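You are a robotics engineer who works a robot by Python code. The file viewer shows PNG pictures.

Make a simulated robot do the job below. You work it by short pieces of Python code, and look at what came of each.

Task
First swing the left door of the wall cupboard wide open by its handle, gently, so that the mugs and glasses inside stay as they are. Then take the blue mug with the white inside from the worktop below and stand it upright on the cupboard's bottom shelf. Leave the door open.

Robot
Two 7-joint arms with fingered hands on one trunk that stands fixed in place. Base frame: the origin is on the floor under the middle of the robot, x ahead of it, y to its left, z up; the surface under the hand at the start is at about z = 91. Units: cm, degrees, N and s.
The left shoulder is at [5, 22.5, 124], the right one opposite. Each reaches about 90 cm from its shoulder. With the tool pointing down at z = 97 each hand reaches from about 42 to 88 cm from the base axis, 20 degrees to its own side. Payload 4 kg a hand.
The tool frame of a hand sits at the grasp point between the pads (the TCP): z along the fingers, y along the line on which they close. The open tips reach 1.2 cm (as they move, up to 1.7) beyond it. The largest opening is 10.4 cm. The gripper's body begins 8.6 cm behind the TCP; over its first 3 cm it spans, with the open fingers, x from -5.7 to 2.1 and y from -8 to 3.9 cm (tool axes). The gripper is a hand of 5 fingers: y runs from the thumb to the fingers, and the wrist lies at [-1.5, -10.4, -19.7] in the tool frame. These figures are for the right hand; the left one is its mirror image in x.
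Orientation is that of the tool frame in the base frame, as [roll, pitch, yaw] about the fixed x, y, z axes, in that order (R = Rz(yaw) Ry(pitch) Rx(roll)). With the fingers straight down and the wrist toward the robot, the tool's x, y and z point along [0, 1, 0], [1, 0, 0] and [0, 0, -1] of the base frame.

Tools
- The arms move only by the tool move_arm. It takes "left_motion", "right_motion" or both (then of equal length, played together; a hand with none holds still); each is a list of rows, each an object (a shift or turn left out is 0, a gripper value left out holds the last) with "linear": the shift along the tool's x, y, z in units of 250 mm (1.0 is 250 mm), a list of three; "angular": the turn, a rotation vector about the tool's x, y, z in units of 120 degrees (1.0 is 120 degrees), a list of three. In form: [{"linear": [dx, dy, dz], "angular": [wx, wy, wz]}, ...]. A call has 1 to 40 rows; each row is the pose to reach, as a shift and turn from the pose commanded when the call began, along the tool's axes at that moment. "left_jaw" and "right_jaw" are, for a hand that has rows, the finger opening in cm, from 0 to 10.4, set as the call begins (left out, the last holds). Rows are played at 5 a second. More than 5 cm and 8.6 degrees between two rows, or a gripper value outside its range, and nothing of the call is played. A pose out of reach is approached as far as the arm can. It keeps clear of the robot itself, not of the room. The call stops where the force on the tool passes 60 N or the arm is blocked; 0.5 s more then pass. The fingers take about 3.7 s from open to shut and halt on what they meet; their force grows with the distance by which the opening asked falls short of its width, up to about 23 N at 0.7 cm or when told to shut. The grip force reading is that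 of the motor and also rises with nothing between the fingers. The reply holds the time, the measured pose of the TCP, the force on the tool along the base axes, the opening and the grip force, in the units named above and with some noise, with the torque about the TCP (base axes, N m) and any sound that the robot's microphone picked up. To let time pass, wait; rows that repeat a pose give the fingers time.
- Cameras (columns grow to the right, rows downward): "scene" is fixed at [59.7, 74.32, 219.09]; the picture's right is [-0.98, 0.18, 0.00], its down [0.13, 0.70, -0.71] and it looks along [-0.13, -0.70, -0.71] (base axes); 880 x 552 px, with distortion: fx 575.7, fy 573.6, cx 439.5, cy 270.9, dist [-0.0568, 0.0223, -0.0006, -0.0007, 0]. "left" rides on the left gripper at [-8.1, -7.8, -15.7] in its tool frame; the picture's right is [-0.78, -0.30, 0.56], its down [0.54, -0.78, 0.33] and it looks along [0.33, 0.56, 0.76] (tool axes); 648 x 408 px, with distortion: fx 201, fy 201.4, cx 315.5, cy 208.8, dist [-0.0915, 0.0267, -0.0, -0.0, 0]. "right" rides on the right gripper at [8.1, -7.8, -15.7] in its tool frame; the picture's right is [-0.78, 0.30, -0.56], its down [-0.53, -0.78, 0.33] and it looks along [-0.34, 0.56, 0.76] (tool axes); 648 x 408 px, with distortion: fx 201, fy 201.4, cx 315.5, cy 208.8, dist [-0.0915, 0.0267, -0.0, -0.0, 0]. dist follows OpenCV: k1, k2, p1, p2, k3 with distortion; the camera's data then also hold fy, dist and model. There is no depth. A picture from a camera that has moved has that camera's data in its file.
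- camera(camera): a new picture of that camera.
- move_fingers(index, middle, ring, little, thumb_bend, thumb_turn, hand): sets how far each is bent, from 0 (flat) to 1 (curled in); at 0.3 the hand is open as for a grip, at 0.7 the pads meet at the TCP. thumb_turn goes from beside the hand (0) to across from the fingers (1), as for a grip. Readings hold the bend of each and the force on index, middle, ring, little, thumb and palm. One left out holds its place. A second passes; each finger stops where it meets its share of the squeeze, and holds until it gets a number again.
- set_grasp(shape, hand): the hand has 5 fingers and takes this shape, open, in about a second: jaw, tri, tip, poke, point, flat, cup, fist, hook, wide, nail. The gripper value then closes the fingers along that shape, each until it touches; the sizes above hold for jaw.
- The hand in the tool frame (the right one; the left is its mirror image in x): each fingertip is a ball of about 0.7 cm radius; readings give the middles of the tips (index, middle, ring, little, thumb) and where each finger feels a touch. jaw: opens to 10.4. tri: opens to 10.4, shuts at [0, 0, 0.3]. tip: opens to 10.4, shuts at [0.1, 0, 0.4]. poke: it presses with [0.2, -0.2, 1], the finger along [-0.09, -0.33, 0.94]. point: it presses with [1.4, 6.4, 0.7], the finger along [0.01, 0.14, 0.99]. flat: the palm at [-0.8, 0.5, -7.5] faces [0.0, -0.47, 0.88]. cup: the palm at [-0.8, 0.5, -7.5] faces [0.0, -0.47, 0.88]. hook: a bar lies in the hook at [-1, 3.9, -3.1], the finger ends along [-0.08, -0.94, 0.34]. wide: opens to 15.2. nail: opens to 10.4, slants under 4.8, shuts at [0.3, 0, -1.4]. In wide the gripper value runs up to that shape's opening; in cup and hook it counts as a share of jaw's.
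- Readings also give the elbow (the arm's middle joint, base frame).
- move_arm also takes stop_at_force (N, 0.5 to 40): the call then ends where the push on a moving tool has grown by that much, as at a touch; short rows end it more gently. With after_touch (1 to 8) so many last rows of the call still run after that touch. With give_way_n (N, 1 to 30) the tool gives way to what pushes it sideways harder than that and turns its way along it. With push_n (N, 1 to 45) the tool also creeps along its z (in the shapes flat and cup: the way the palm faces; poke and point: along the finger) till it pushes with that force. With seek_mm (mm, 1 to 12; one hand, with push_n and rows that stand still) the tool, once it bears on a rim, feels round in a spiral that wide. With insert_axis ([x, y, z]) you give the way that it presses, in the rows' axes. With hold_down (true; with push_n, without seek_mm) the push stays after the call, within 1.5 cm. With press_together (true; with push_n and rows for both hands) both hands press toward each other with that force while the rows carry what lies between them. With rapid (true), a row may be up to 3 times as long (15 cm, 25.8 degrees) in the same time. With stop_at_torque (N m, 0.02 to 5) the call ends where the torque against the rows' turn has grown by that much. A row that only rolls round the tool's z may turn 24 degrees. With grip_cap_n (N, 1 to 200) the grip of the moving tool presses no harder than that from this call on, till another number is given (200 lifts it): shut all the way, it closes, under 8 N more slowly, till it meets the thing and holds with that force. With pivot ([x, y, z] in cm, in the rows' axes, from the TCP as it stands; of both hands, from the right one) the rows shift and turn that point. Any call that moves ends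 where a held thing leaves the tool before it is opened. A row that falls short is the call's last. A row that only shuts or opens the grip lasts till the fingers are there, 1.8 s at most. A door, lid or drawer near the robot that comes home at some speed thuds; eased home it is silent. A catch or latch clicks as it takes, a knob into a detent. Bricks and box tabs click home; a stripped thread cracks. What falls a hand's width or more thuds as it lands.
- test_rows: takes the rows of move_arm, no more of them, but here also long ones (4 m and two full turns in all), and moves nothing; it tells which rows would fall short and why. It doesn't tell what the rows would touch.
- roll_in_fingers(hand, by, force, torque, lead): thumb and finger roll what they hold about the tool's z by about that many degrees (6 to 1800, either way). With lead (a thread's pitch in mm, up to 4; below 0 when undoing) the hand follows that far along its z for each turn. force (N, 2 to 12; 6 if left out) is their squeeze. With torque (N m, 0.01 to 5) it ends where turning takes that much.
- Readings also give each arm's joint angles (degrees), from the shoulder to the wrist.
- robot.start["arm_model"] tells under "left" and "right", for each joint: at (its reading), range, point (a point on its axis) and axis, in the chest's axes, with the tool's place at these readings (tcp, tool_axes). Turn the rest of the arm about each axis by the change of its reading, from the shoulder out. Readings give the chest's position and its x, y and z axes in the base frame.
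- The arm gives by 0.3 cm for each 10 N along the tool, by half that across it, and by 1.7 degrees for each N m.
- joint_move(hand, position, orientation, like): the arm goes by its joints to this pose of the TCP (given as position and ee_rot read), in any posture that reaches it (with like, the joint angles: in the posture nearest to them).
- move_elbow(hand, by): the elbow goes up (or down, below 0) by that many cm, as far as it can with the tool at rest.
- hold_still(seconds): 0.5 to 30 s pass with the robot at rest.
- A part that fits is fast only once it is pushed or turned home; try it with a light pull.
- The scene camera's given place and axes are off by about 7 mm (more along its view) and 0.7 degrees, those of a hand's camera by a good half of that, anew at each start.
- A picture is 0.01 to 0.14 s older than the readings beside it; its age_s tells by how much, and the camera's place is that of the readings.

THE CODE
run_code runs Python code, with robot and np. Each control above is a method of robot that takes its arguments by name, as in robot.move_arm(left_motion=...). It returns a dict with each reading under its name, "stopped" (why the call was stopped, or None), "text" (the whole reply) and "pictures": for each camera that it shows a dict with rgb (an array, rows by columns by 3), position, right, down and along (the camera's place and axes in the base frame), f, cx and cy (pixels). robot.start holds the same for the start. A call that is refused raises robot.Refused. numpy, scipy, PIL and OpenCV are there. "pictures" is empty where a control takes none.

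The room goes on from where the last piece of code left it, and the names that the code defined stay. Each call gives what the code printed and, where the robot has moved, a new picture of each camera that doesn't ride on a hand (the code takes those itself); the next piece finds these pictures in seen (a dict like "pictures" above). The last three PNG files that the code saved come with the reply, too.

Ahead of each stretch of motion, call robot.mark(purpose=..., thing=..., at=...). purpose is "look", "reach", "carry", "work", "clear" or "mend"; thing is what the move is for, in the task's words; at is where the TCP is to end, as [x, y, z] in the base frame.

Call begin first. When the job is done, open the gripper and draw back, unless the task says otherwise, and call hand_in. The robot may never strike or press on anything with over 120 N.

Request:
begin()

```text
The code runs in /workdir/runs/start0.
clock: 0.0
left_position: [40.4, 22.4, 162.14]
left_ee_rot: [-180.0, -0.1, 91.7]
left_wrist_force: [-0.1, -0.1, 0.3]
left_wrist_torque: [0.02, 0.02, -0.04]
left_width: 10.37
left_gripper_force: 0.0
left_shape: jaw
left_bend: [0.3, 0.3, 0.3, 0.3, 0.3, 0.97]
left_finger forces: [0.0, 0.0, 0.1, 0.0, 0.0, 0.0]
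left_fingertips: [[-0.59, 5.74, 0.32], [1.11, 5.9, 0.42], [2.83, 6.03, -0.02], [4.28, 5.78, -1.97], [0.01, -5.88, 0.28]]
left_joint angles: [158.7, 26.0, -94.7, 51.7, 106.4, -115.2, 29.2]
left_elbow: [16.85, 35.77, 153.93]
right_position: [37.49, -10.69, 162.05]
right_ee_rot: [180.0, -0.1, 91.5]
right_wrist_force: [-0.3, -0.5, 0.9]
right_wrist_torque: [-0.01, 0.03, 0.02]
right_width: 10.36
right_gripper_force: 0.1
right_shape: jaw
right_bend: [0.3, 0.3, 0.3, 0.3, 0.3, 0.97]
right_finger forces: [0.0, 0.1, 0.0, 0.1, 0.0, 0.0]
right_fingertips: [[0.58, 5.87, 0.28], [-1.12, 5.92, 0.33], [-2.76, 5.9, 0.0], [-4.28, 5.69, -1.92], [0.04, -5.88, 0.15]]
right_joint angles: [158.5, 16.5, -88.8, 52.9, 110.2, -115.2, 40.3]
right_elbow: [17.29, -30.39, 155.71]
chest position: [0.04, -0.14, 124.02]
chest axes: [[1.0, 0.0, 0.0], [0.0, 1.0, 0.0], [0.0, 0.0, 1.0]]
at 0 s; pictures: scene
```

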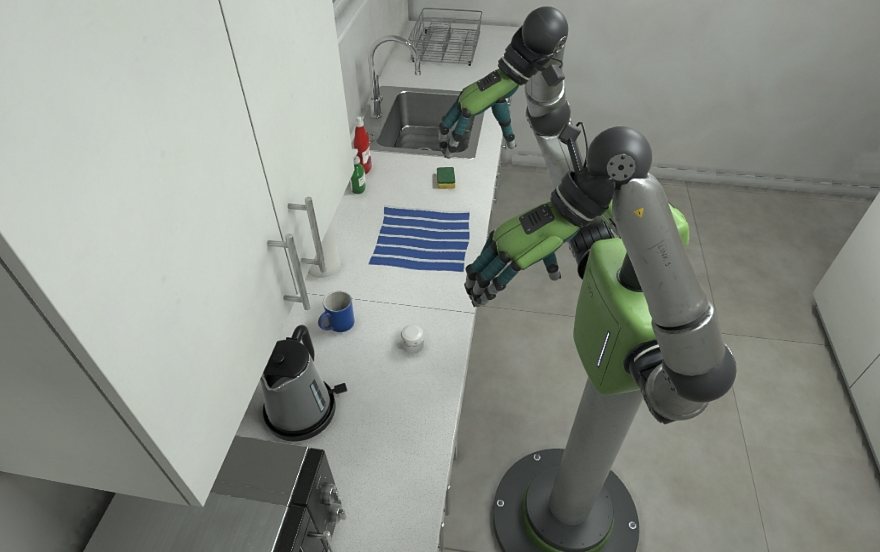

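```python
from PIL import Image
import cv2, json
print(robot.start.keys())
print(json.dumps(robot.start['arm_model'],default=lambda o: np.asarray(o).tolist()))
P0={}
for c in ['scene','left','right']:
    r=robot.camera(camera=c)
    P0[c]=r['pictures'][c]
    print(c,{k:v for k,v in P0[c].items() if k!='rgb'})
    im=Image.fromarray(P0[c]['rgb'])
    im.resize((im.width*2,im.height*2),Image.LANCZOS).save(f'{c}0.png')
```

```text
dict_keys(['stopped', 'text', 'clock', 'left_position', 'left_ee_rot', 'left_wrist_force', 'left_wrist_torque', 'left_width', 'left_gripper_force', 'left_shape', 'left_bend', 'left_finger forces', 'left_fingertips', 'left_joint angles', 'left_elbow', 'right_position', 'right_ee_rot', 'right_wrist_force', 'right_wrist_torque', 'right_width', 'right_gripper_force', 'right_shape', 'right_bend', 'right_finger forces', 'right_fingertips', 'right_joint angles', 'right_elbow', 'chest position', 'chest axes', 'pictures', 'arm_model'])
{"left": {"at": [158.72, 26.04, -94.68, 51.71, 106.45, -115.17, 29.18], "range": [[-66.0, 170.0], [-23.0, 147.0], [-147.0, 147.0], [2.0, 144.0], [-164.0, 164.0], [-115.0, 115.0], [-172.0, 172.0]], "point": [[5.0, 15.5, 0.0], [5.0, 22.5, 0.0], [8.42, 27.11, 8.79], [16.88, 36.07, 30.06], [21.18, 33.32, 39.52], [29.85, 23.65, 57.82], [33.17, 23.74, 53.43]], "axis": [[0.0, -1.0, 0.0], [-0.9318, 0.0, 0.3629], [-0.3261, -0.439, -0.8372], [0.9157, 0.0733, -0.3951], [-0.3864, 0.4309, -0.8155], [-0.3652, -0.8834, -0.2937], [-0.6023, -0.0164, 0.7981]], "slides": [false, false, false, false, false, false, false], "tcp": [40.35, 22.44, 38.1], "tool_axes": [[-0.0273, 0.9996, -0.0001], [0.9996, 0.0273, 0.0008], [0.0008, -0.0001, -1.0]]}, "right": {"at": [158.55, 16.51, -88.81, 52.85, 110.23, -115.17, 40.29], "range": [[-66.0, 170.0], [-23.0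, 147.0], [-147.0, 147.0], [2.0, 144.0], [-164.0, 164.0], [-115.0, 115.0], [-172.0, 172.0]], "point": [[5.0, -15.5, 0.0], [5.0, -22.5, 0.0], [8.68, -25.48, 9.37], [17.44, -30.53, 31.78], [20.85, -25.88, 40.85], [27.11, -12.59, 57.81], [30.42, -12.5, 53.42]], "axis": [[0.0, -1.0, 0.0], [0.9307, 0.0, -0.3657], [0.3507, -0.2842, 0.8924], [-0.9327, -0.0199, 0.3602], [0.2792, 0.5924, 0.7557], [0.5369, -0.7488, 0.3887], [0.6018, 0.0171, -0.7984]], "slides": [false, false, false, false, false, false, false], "tcp": [37.52, -10.79, 38.09], "tool_axes": [[-0.0272, 0.9996, 0.0009], [0.9996, 0.0272, 0.0003], [0.0003, 0.0009, -1.0]]}}
scene {'position': array([ 59.7 ,  74.32, 219.09]), 'right': array([-0.9837,  0.18  ,  0.    ]), 'down': array([ 0.1272,  0.6954, -0.7073]), 'along': array([-0.1273, -0.6957, -0.7069]), 'f': 575.7, 'cx': 439.5, 'cy': 270.9, 'fy': 573.6, 'dist': array([-0.0568,  0.0223, -0.0006, -0.0007,  0.    ]), 'model': 'radial', 'age_s': 0.101}
left {'position': array([ 32.85,  14.14, 177.69]), 'right': array([-0.2759, -0.7838, -0.5563]), 'down': array([-0.7905,  0.5142, -0.3325]), 'along': array([ 0.5467,  0.348 , -0.7616]), 'f': 201.0, 'cx': 315.5, 'cy': 208.8, 'fy': 201.4, 'dist': array([-0.0915,  0.0267, -0.    , -0.    ,  0.    ]), 'model': 'radial', 'age_s': 0.116}
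right {'position': array([ 29.59,  -2.76, 177.9 ]), 'right': array([ 0.3157, -0.7683,  0.5568]), 'down': array([-0.7622, -0.5548, -0.3335]), 'along': array([ 0.5652, -0.3191, -0.7608]), 'f': 201.0, 'cx': 315.5, 'cy': 208.8, 'fy': 201.4, 'dist': array([-0.0915,  0.0267, -0.    , -0.    ,  0.    ]), 'model': 'radial', 'age_s': 0.093}
at 0 s; pictures: scene0.png, left0.png, right0.png
```

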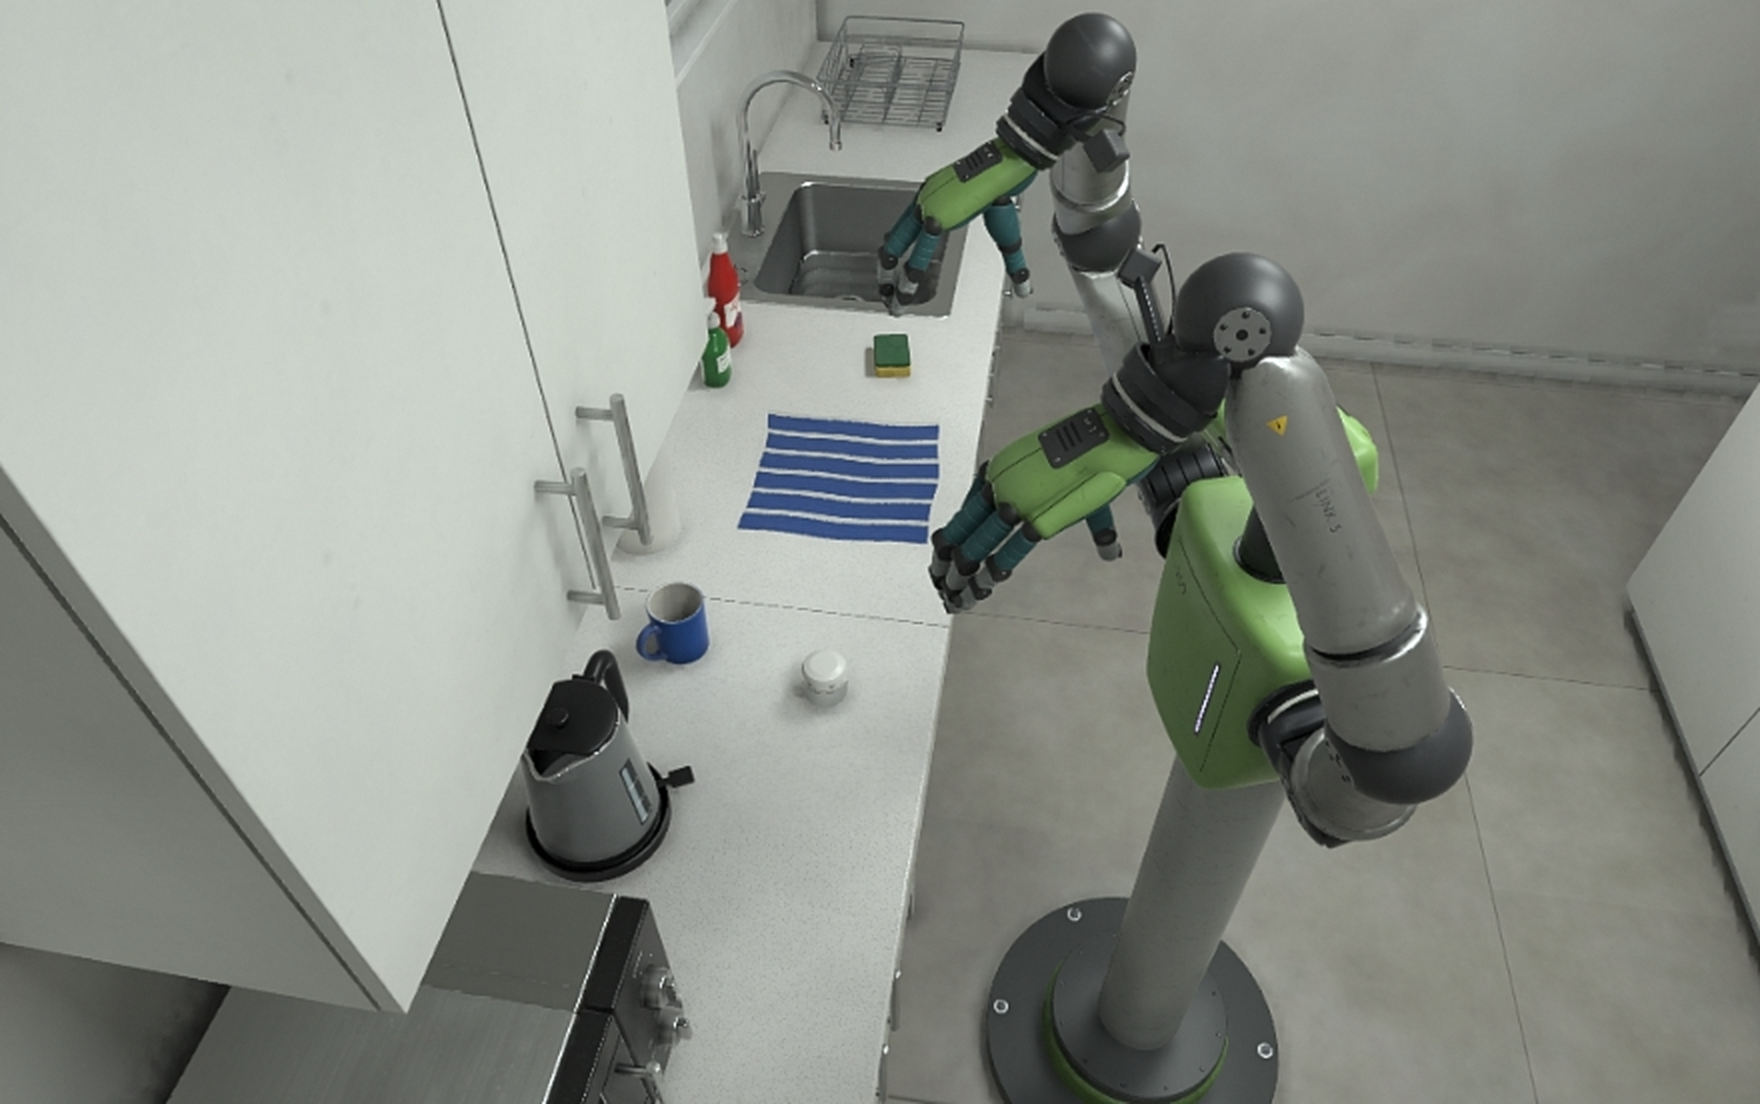

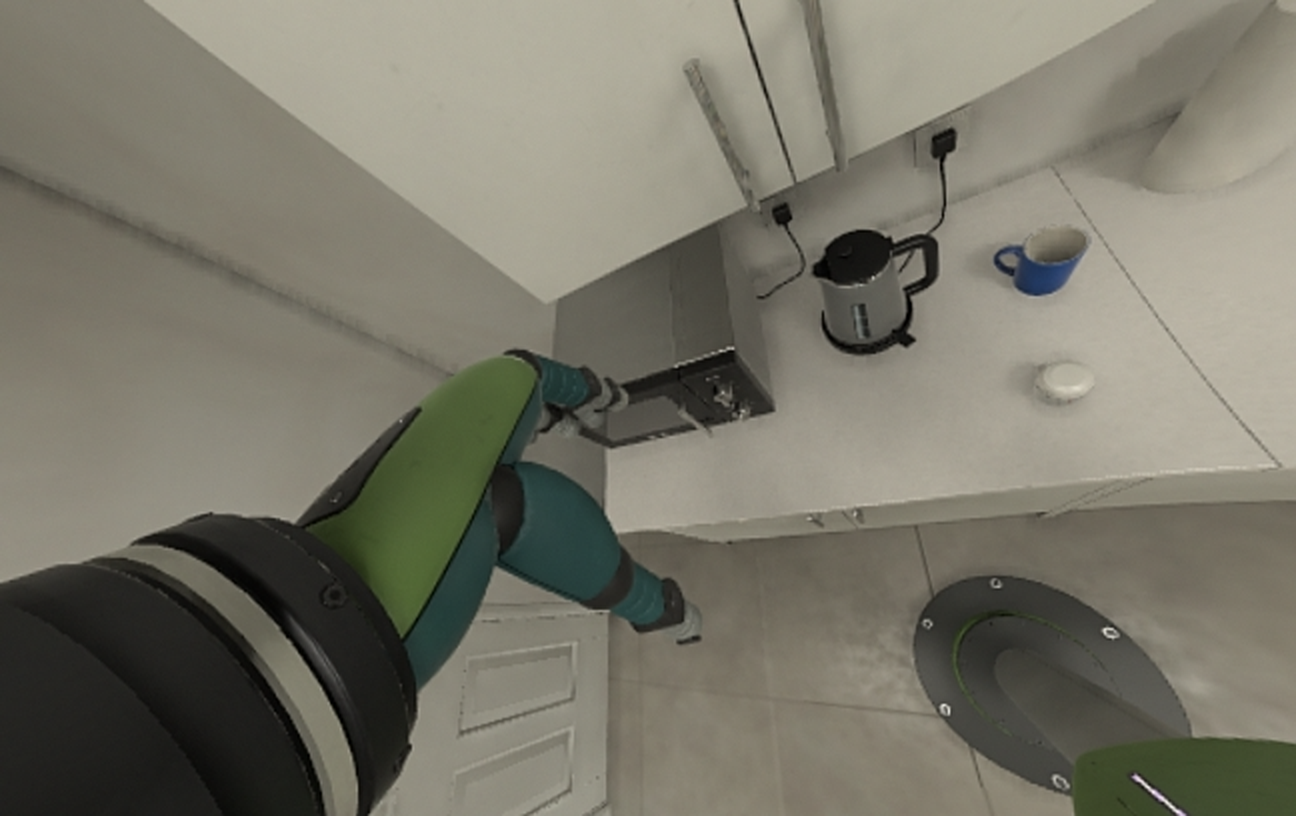

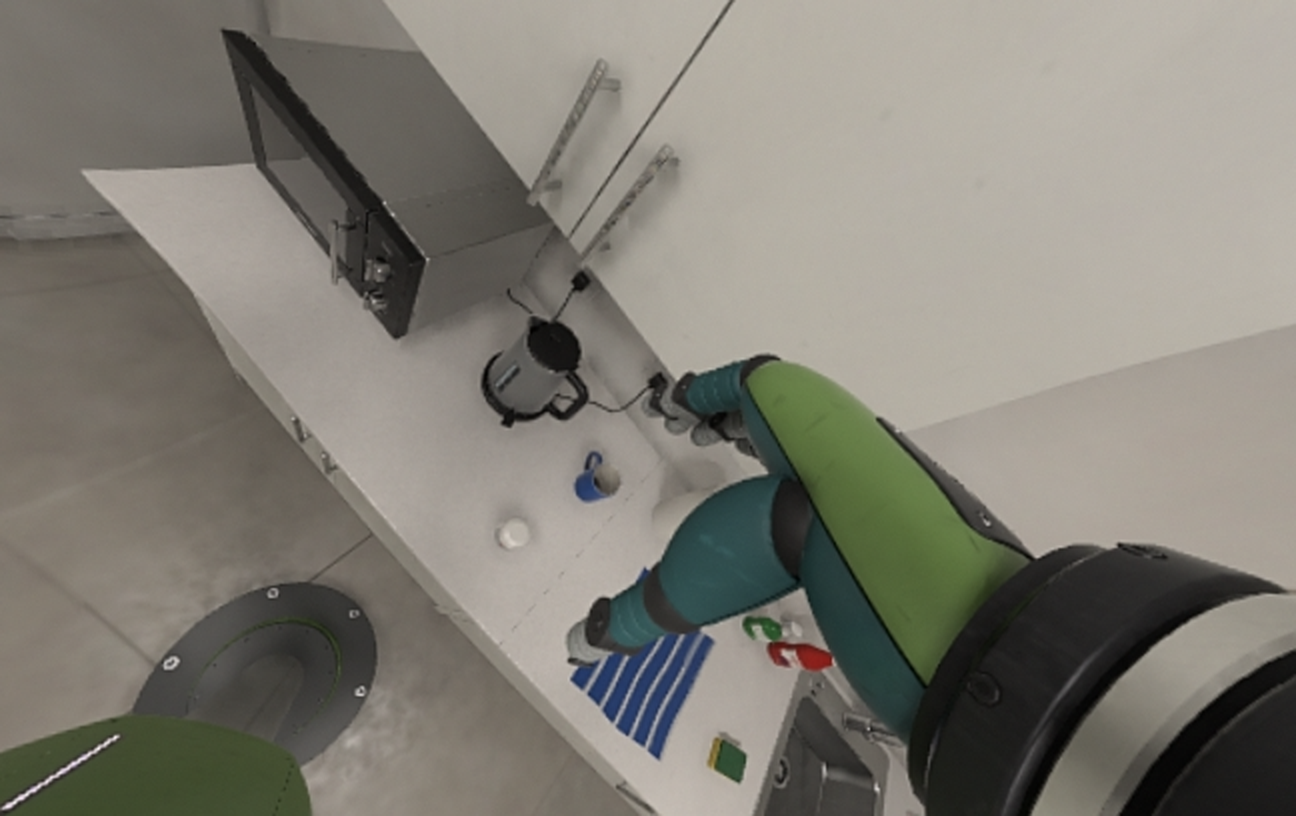

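```python
from scipy.spatial.transform import Rotation as Rot, Slerp
from scipy.optimize import least_squares
from PIL import ImageDraw
np.set_printoptions(precision=2,suppress=True,linewidth=160)
def Kof(p): return np.array([[p['f'],0,p['cx']],[0,p['fy'],p['cy']],[0,0,1.]])
def Rof(p): return np.stack([p['right'],p['down'],p['along']],1)
def ray(p,u,v):
    n=cv2.undistortPointsIter(np.array([[[u,v]]],float),Kof(p),np.array(p['dist'],float),None,None,(cv2.TERM_CRITERIA_COUNT|cv2.TERM_CRITERIA_EPS,200,1e-10))[0,0]
    d=Rof(p)@np.array([n[0],n[1],1.]); return np.array(p['position'],float),d/np.linalg.norm(d)
def proj(p,X):
    X=np.atleast_2d(np.array(X,float)); c=(X-p['position'])@Rof(p)
    x=c[:,0]/c[:,2]; y=c[:,1]/c[:,2]; k1,k2,p1,p2,k3=p['dist']; r2=x*x+y*y
    s=1+k1*r2+k2*r2**2+k3*r2**3
    xd=x*s+2*p1*x*y+p2*(r2+2*x*x); yd=y*s+p1*(r2+2*y*y)+2*p2*x*y
    o=np.stack([p['f']*xd+p['cx'],p['fy']*yd+p['cy']],1); o[c[:,2]<=0]=np.nan
    return o
def tri(obs):
    A=np.zeros((3,3));b=np.zeros(3)
    for p,u,v in obs:
        o,d=ray(p,u,v);M=np.eye(3)-np.outer(d,d);A+=M;b+=M@o
    X=np.linalg.solve(A,b)
    return X,[ (proj(p,X)[0]-[u,v]).round(1).tolist() for p,u,v in obs]
def onplane(p,u,v,ax,val):
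    o,d=ray(p,u,v);return o+d*(val-o[ax])/d[ax]
def crop(p,box,s,name,pts=None,lines=None,grid=True):
    im=Image.fromarray(p['rgb']).crop(box).resize(((box[2]-box[0])*s,(box[3]-box[1])*s),Image.BICUBIC)
    d=ImageDraw.Draw(im)
    T=lambda u,v:((u-box[0]+.5)*s,(v-box[1]+.5)*s)
    if grid:
        st=10 if s>=5 else (20 if s>=3 else 50)
        for u in range((box[0]//st+1)*st,box[2],st):
            x,_=T(u,0);d.line([(x,0),(x,8)],fill='red');d.text((x+2,8),str(u),fill='red')
            for v in range((box[1]//st+1)*st,box[3],st):
                x,y=T(u,v);d.point((x,y),fill='red');d.point((x+1,y),fill='red');d.point((x,y+1),fill='red')
        for v in range((box[1]//st+1)*st,box[3],st):
            _,y=T(0,v);d.line([(0,y),(8,y)],fill='red');d.text((10,y-5),str(v),fill='red')
    if pts is not None:
        for q in proj(p,pts):
            if np.isfinite(q).all():
                x,y=T(*q);d.ellipse([x-2,y-2,x+2,y+2],outline='lime')
    if lines is not None:
        for L in lines:
            q=proj(p,L); q=q[np.isfinite(q).all(1)]; q=q[(abs(q)<3000).all(1)]
            if len(q)>1: d.line([T(*a) for a in q],fill='magenta')
    im.save(name)
crop(P0['scene'],(240,180,440,360),6,'a.png')
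crop(P0['left'],(320,0,580,210),5,'b.png')
crop(P0['right'],(220,10,380,290),4,'c.png')
```

```text
at 0 s; pictures: a.png, b.png, c.png
```

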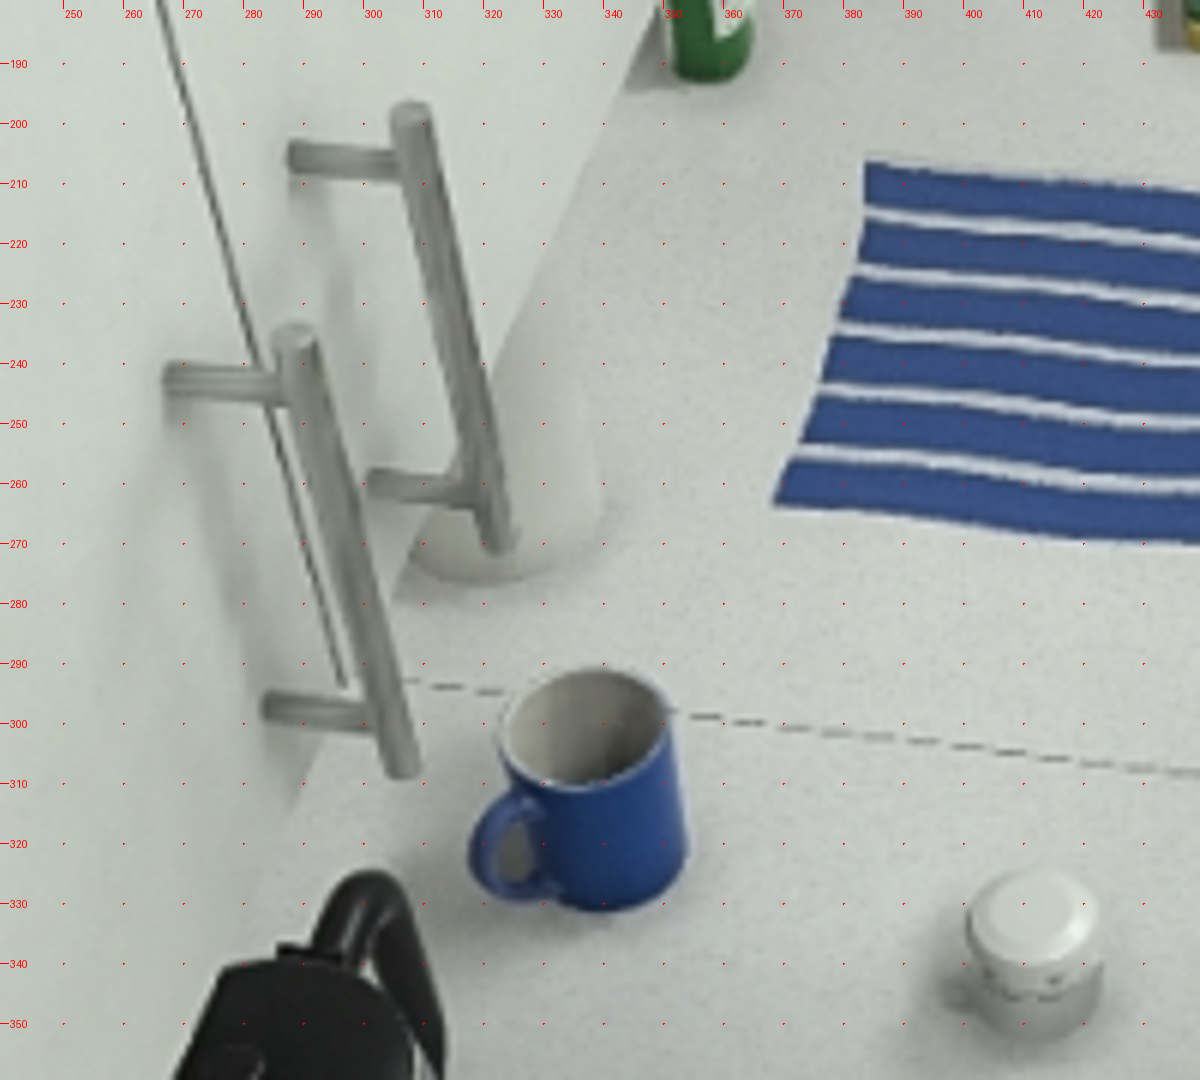

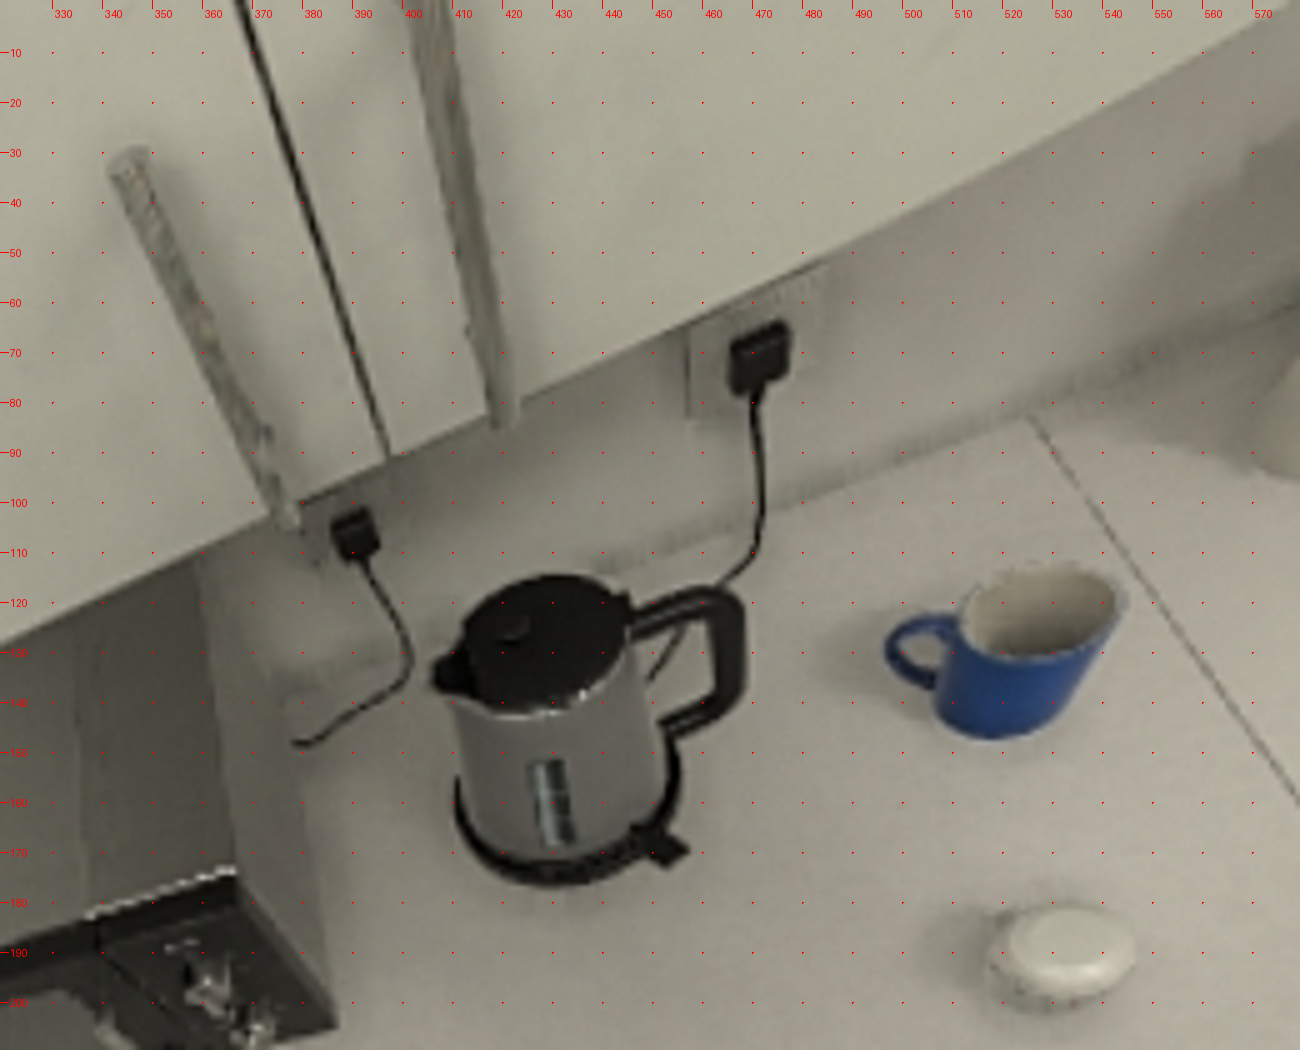

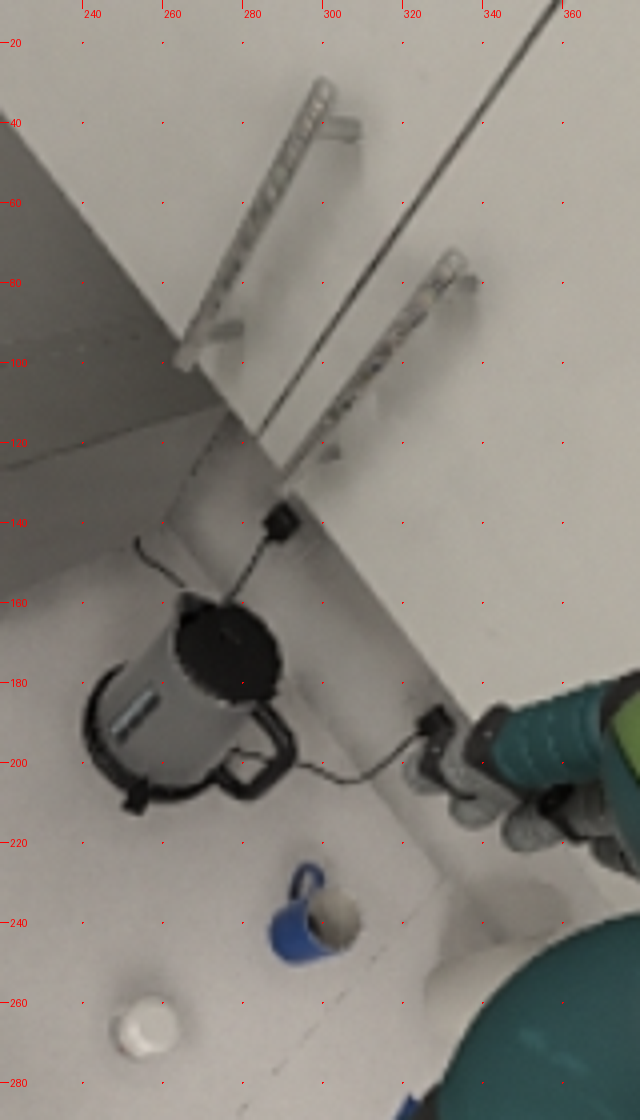

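```python
S,L,R_=P0['scene'],P0['left'],P0['right']
obs={
'Lh_top':[(S,288.5,235.8),(L,345.3,31.5),(R_,300.3,31.5)],
'Lh_bot':[(S,306.5,307.5),(L,377.5,104.3),(R_,265,100.5)],
'Rh_top':[(S,307.8,198.7),(R_,332.7,74.5)],
'Rh_bot':[(S,322.7,270),(L,420,84.3),(R_,290,131.5)],
'Lpost_top':[(S,267.3,242),(R_,308.5,42)],
'Lpost_bot':[(S,283.5,297),(R_,279,91.5)],
'gap_bot':[(S,296.8,294.3),(L,397.3,90.8),(R_,284,118.7)],
'doorL_corner':[(S,202.5,506),(L,273.5,151)],
'mug_rim':[(S,337,301),(L,527.5,122),(R_,303,239)],
'jar_top':[(S,411.5,332),(L,533.5,189),(R_,257,266)],
'kettle_knob':[(S,280,358),(L,422,124.5),(R_,277.5,168)],
'kettle_sw':[(S,340.5,387.5),(L,453,169.5),(R_,253,210)],
'mw_corner_top':[(S,322.5,449),(L,366,178),(R_,209,131.5)],
}
for k,o in obs.items(): print(k,*tri(o))
print('counter edge',onplane(S,475,307,2,91),onplane(S,439,550,2,91),onplane(S,500,150,2,91),onplane(L,640,233,2,91),onplane(L,320,265,2,91))
print('right door corner',onplane(S,354,166,2,140))
```

```text
Lh_top [ 70.56   6.09 161.54] [[-0.8, -0.2], [0.8, -2.0], [-2.0, 0.1]]
Lh_bot [ 70.58   6.16 145.15] [[-1.2, -0.0], [1.6, -1.1], [-1.8, -0.7]]
Rh_top [ 67.44  -2.77 161.56] [[-0.5, -0.9], [-0.9, 0.3]]
Rh_bot [ 67.54  -2.4  145.26] [[-1.5, 0.2], [3.0, -1.8], [-2.2, -1.1]]
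Lpost_top [ 74.16   4.54 159.79] [[-1.0, -1.6], [-1.4, 0.6]]
Lpost_bot [ 74.04   4.68 147.09] [[-0.7, -0.8], [-0.7, 0.3]]
gap_bot [ 72.62   0.58 142.96] [[-1.4, -0.2], [2.1, -1.0], [-1.8, -0.9]]
doorL_corner [ 85.62  37.45 142.8 ] [[-1.6, -1.5], [0.0, 1.0]]
mug_rim [ 68.52 -34.01 102.45] [[-0.9, 0.2], [3.3, 0.4], [-0.3, -1.4]]
jar_top [ 49.66 -21.92  99.29] [[-0.0, 0.9], [3.6, 0.8], [0.3, -1.8]]
kettle_knob [ 81.1   -6.75 116.16] [[-2.0, -0.7], [2.6, 0.9], [-0.8, -1.7]]
kettle_sw [69.75 -9.43 97.29] [[-1.0, -0.1], [1.8, 1.0], [-0.1, -1.2]]
mw_corner_top [ 72.83  18.45 119.53] [[-5.1, -2.3], [2.4, 1.1], [-2.9, -1.5]]
counter edge [ 29.02 -34.91  91.  ] [51.95 31.51 91.  ] [   0.43 -114.97   91.  ] [ 31.95 -31.14  91.  ] [64.66 61.59 91.  ]
right door corner [ 59.13 -42.14 140.  ]
at 0 s; pictures: none, as the robot has not moved
```

```python
def shot(c,n=6):
    ps=[robot.camera(camera=c)['pictures'][c] for _ in range(n)]
    p=dict(ps[-1]); p['rgb']=np.mean([q['rgb'].astype(float) for q in ps],0).round().astype(np.uint8)
    for k in ['position','right','down','along']: p[k]=np.mean([q[k] for q in ps],0)
    return p
S,L,R_=shot('scene'),shot('left'),shot('right')
def pose(r,h): return np.array(r[h+'_position'],float),Rot.from_euler('xyz',r[h+'_ee_rot'],degrees=True).as_matrix()
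def tips(r,h):
    p,R=pose(r,h); return p+np.array(r[h+'_fingertips'])@R.T
st=robot.start
T=np.vstack([tips(st,'left'),tips(st,'right')])
W=np.array([np.array(st['arm_model'][h]['point'][5])+[0,0,124] for h in ['left','right']])
crop(S,(430,0,680,320),4,'a.png',pts=np.vstack([T,W]))
crop(L,(220,160,380,340),6,'b.png',pts=T[:5])
crop(R_,(270,160,430,340),6,'c.png',pts=T[5:])
print(proj(S,T),proj(S,W),proj(L,T[:5]),proj(R_,T[5:]))
print(L['position'],R_['position'])
```

```text
[[468.07 288.32]
 [469.96 297.95]
 [472.33 305.24]
 [477.65 303.07]
 [550.13 278.46]
 [444.71 156.97]
 [442.41 152.01]
 [440.62 145.5 ]
 [440.01 131.7 ]
 [507.9  147.27]] [[616.33 160.53]
 [542.2   32.42]] [[306.52 197.79]
 [295.26 205.39]
 [281.53 211.31]
 [260.54 214.36]
 [340.35 309.76]] [[323.5  198.79]
 [334.68 206.84]
 [346.92 213.64]
 [367.98 216.9 ]
 [289.68 311.  ]]
[ 32.85  14.14 177.69] [ 29.59  -2.76 177.9 ]
at 0 s; pictures: a.png, b.png, c.png
```

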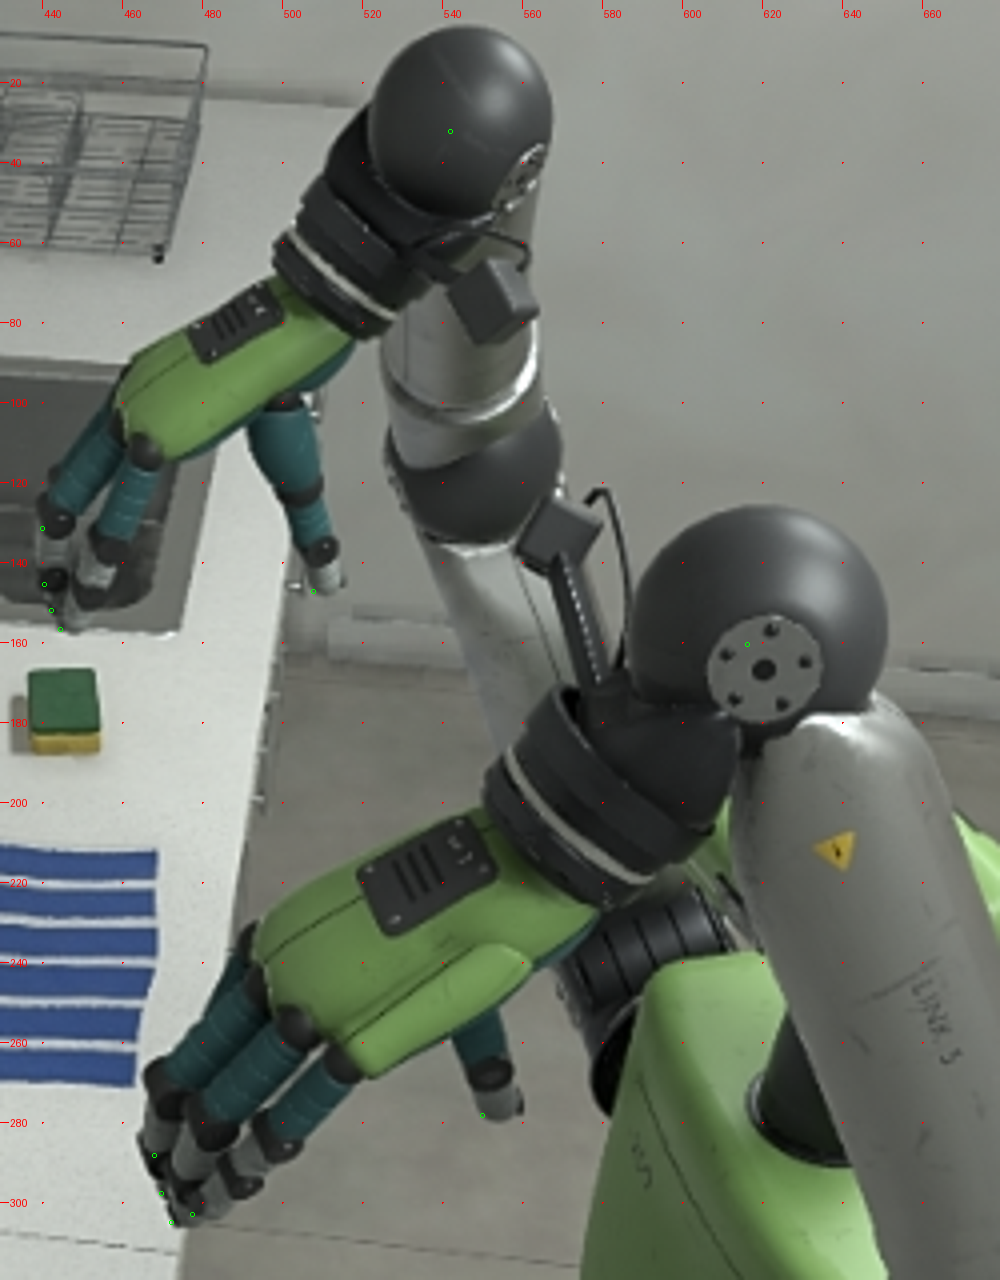

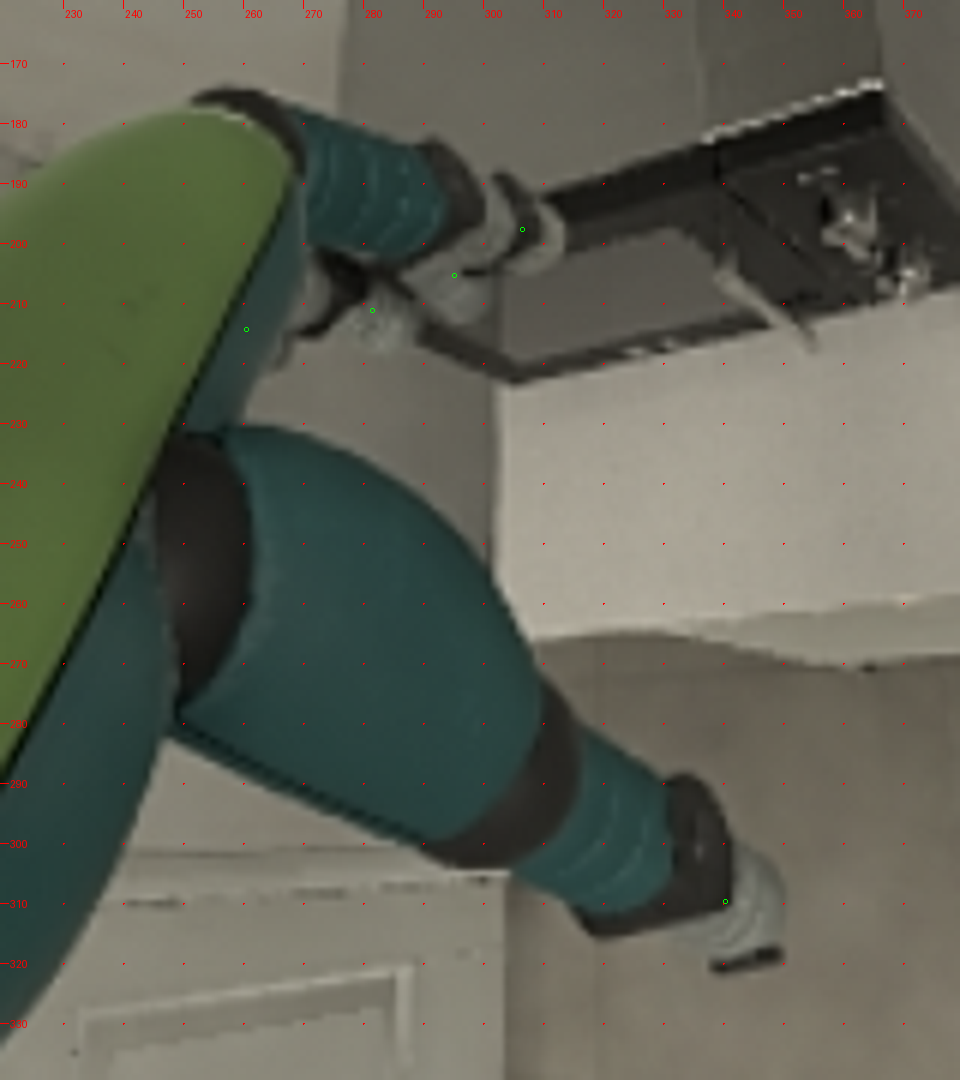

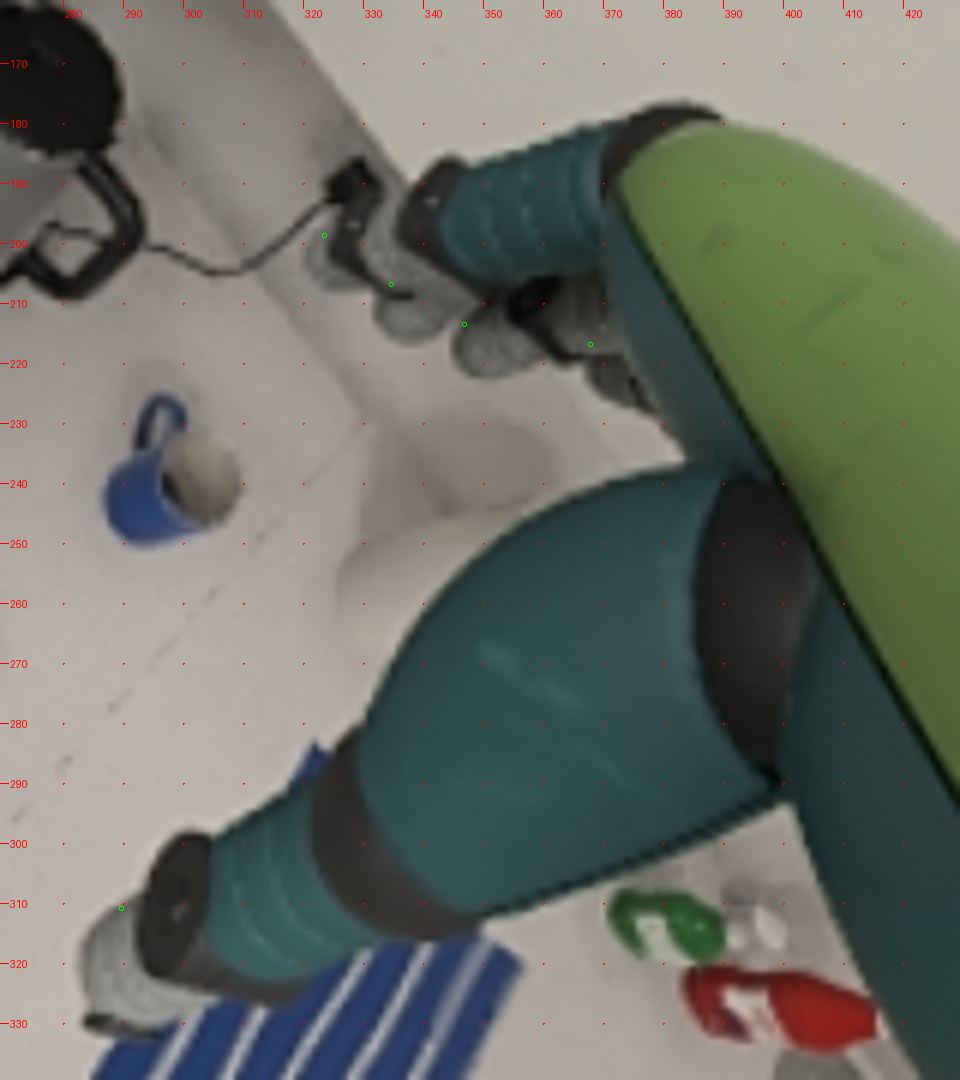

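```python
crop(S,(290,380,660,552),4,'a.png')
crop(L,(340,160,648,408),4,'b.png')
crop(R_,(30,70,390,408),4,'c.png')
```

```text
at 0 s; pictures: a.png, b.png, c.png
```

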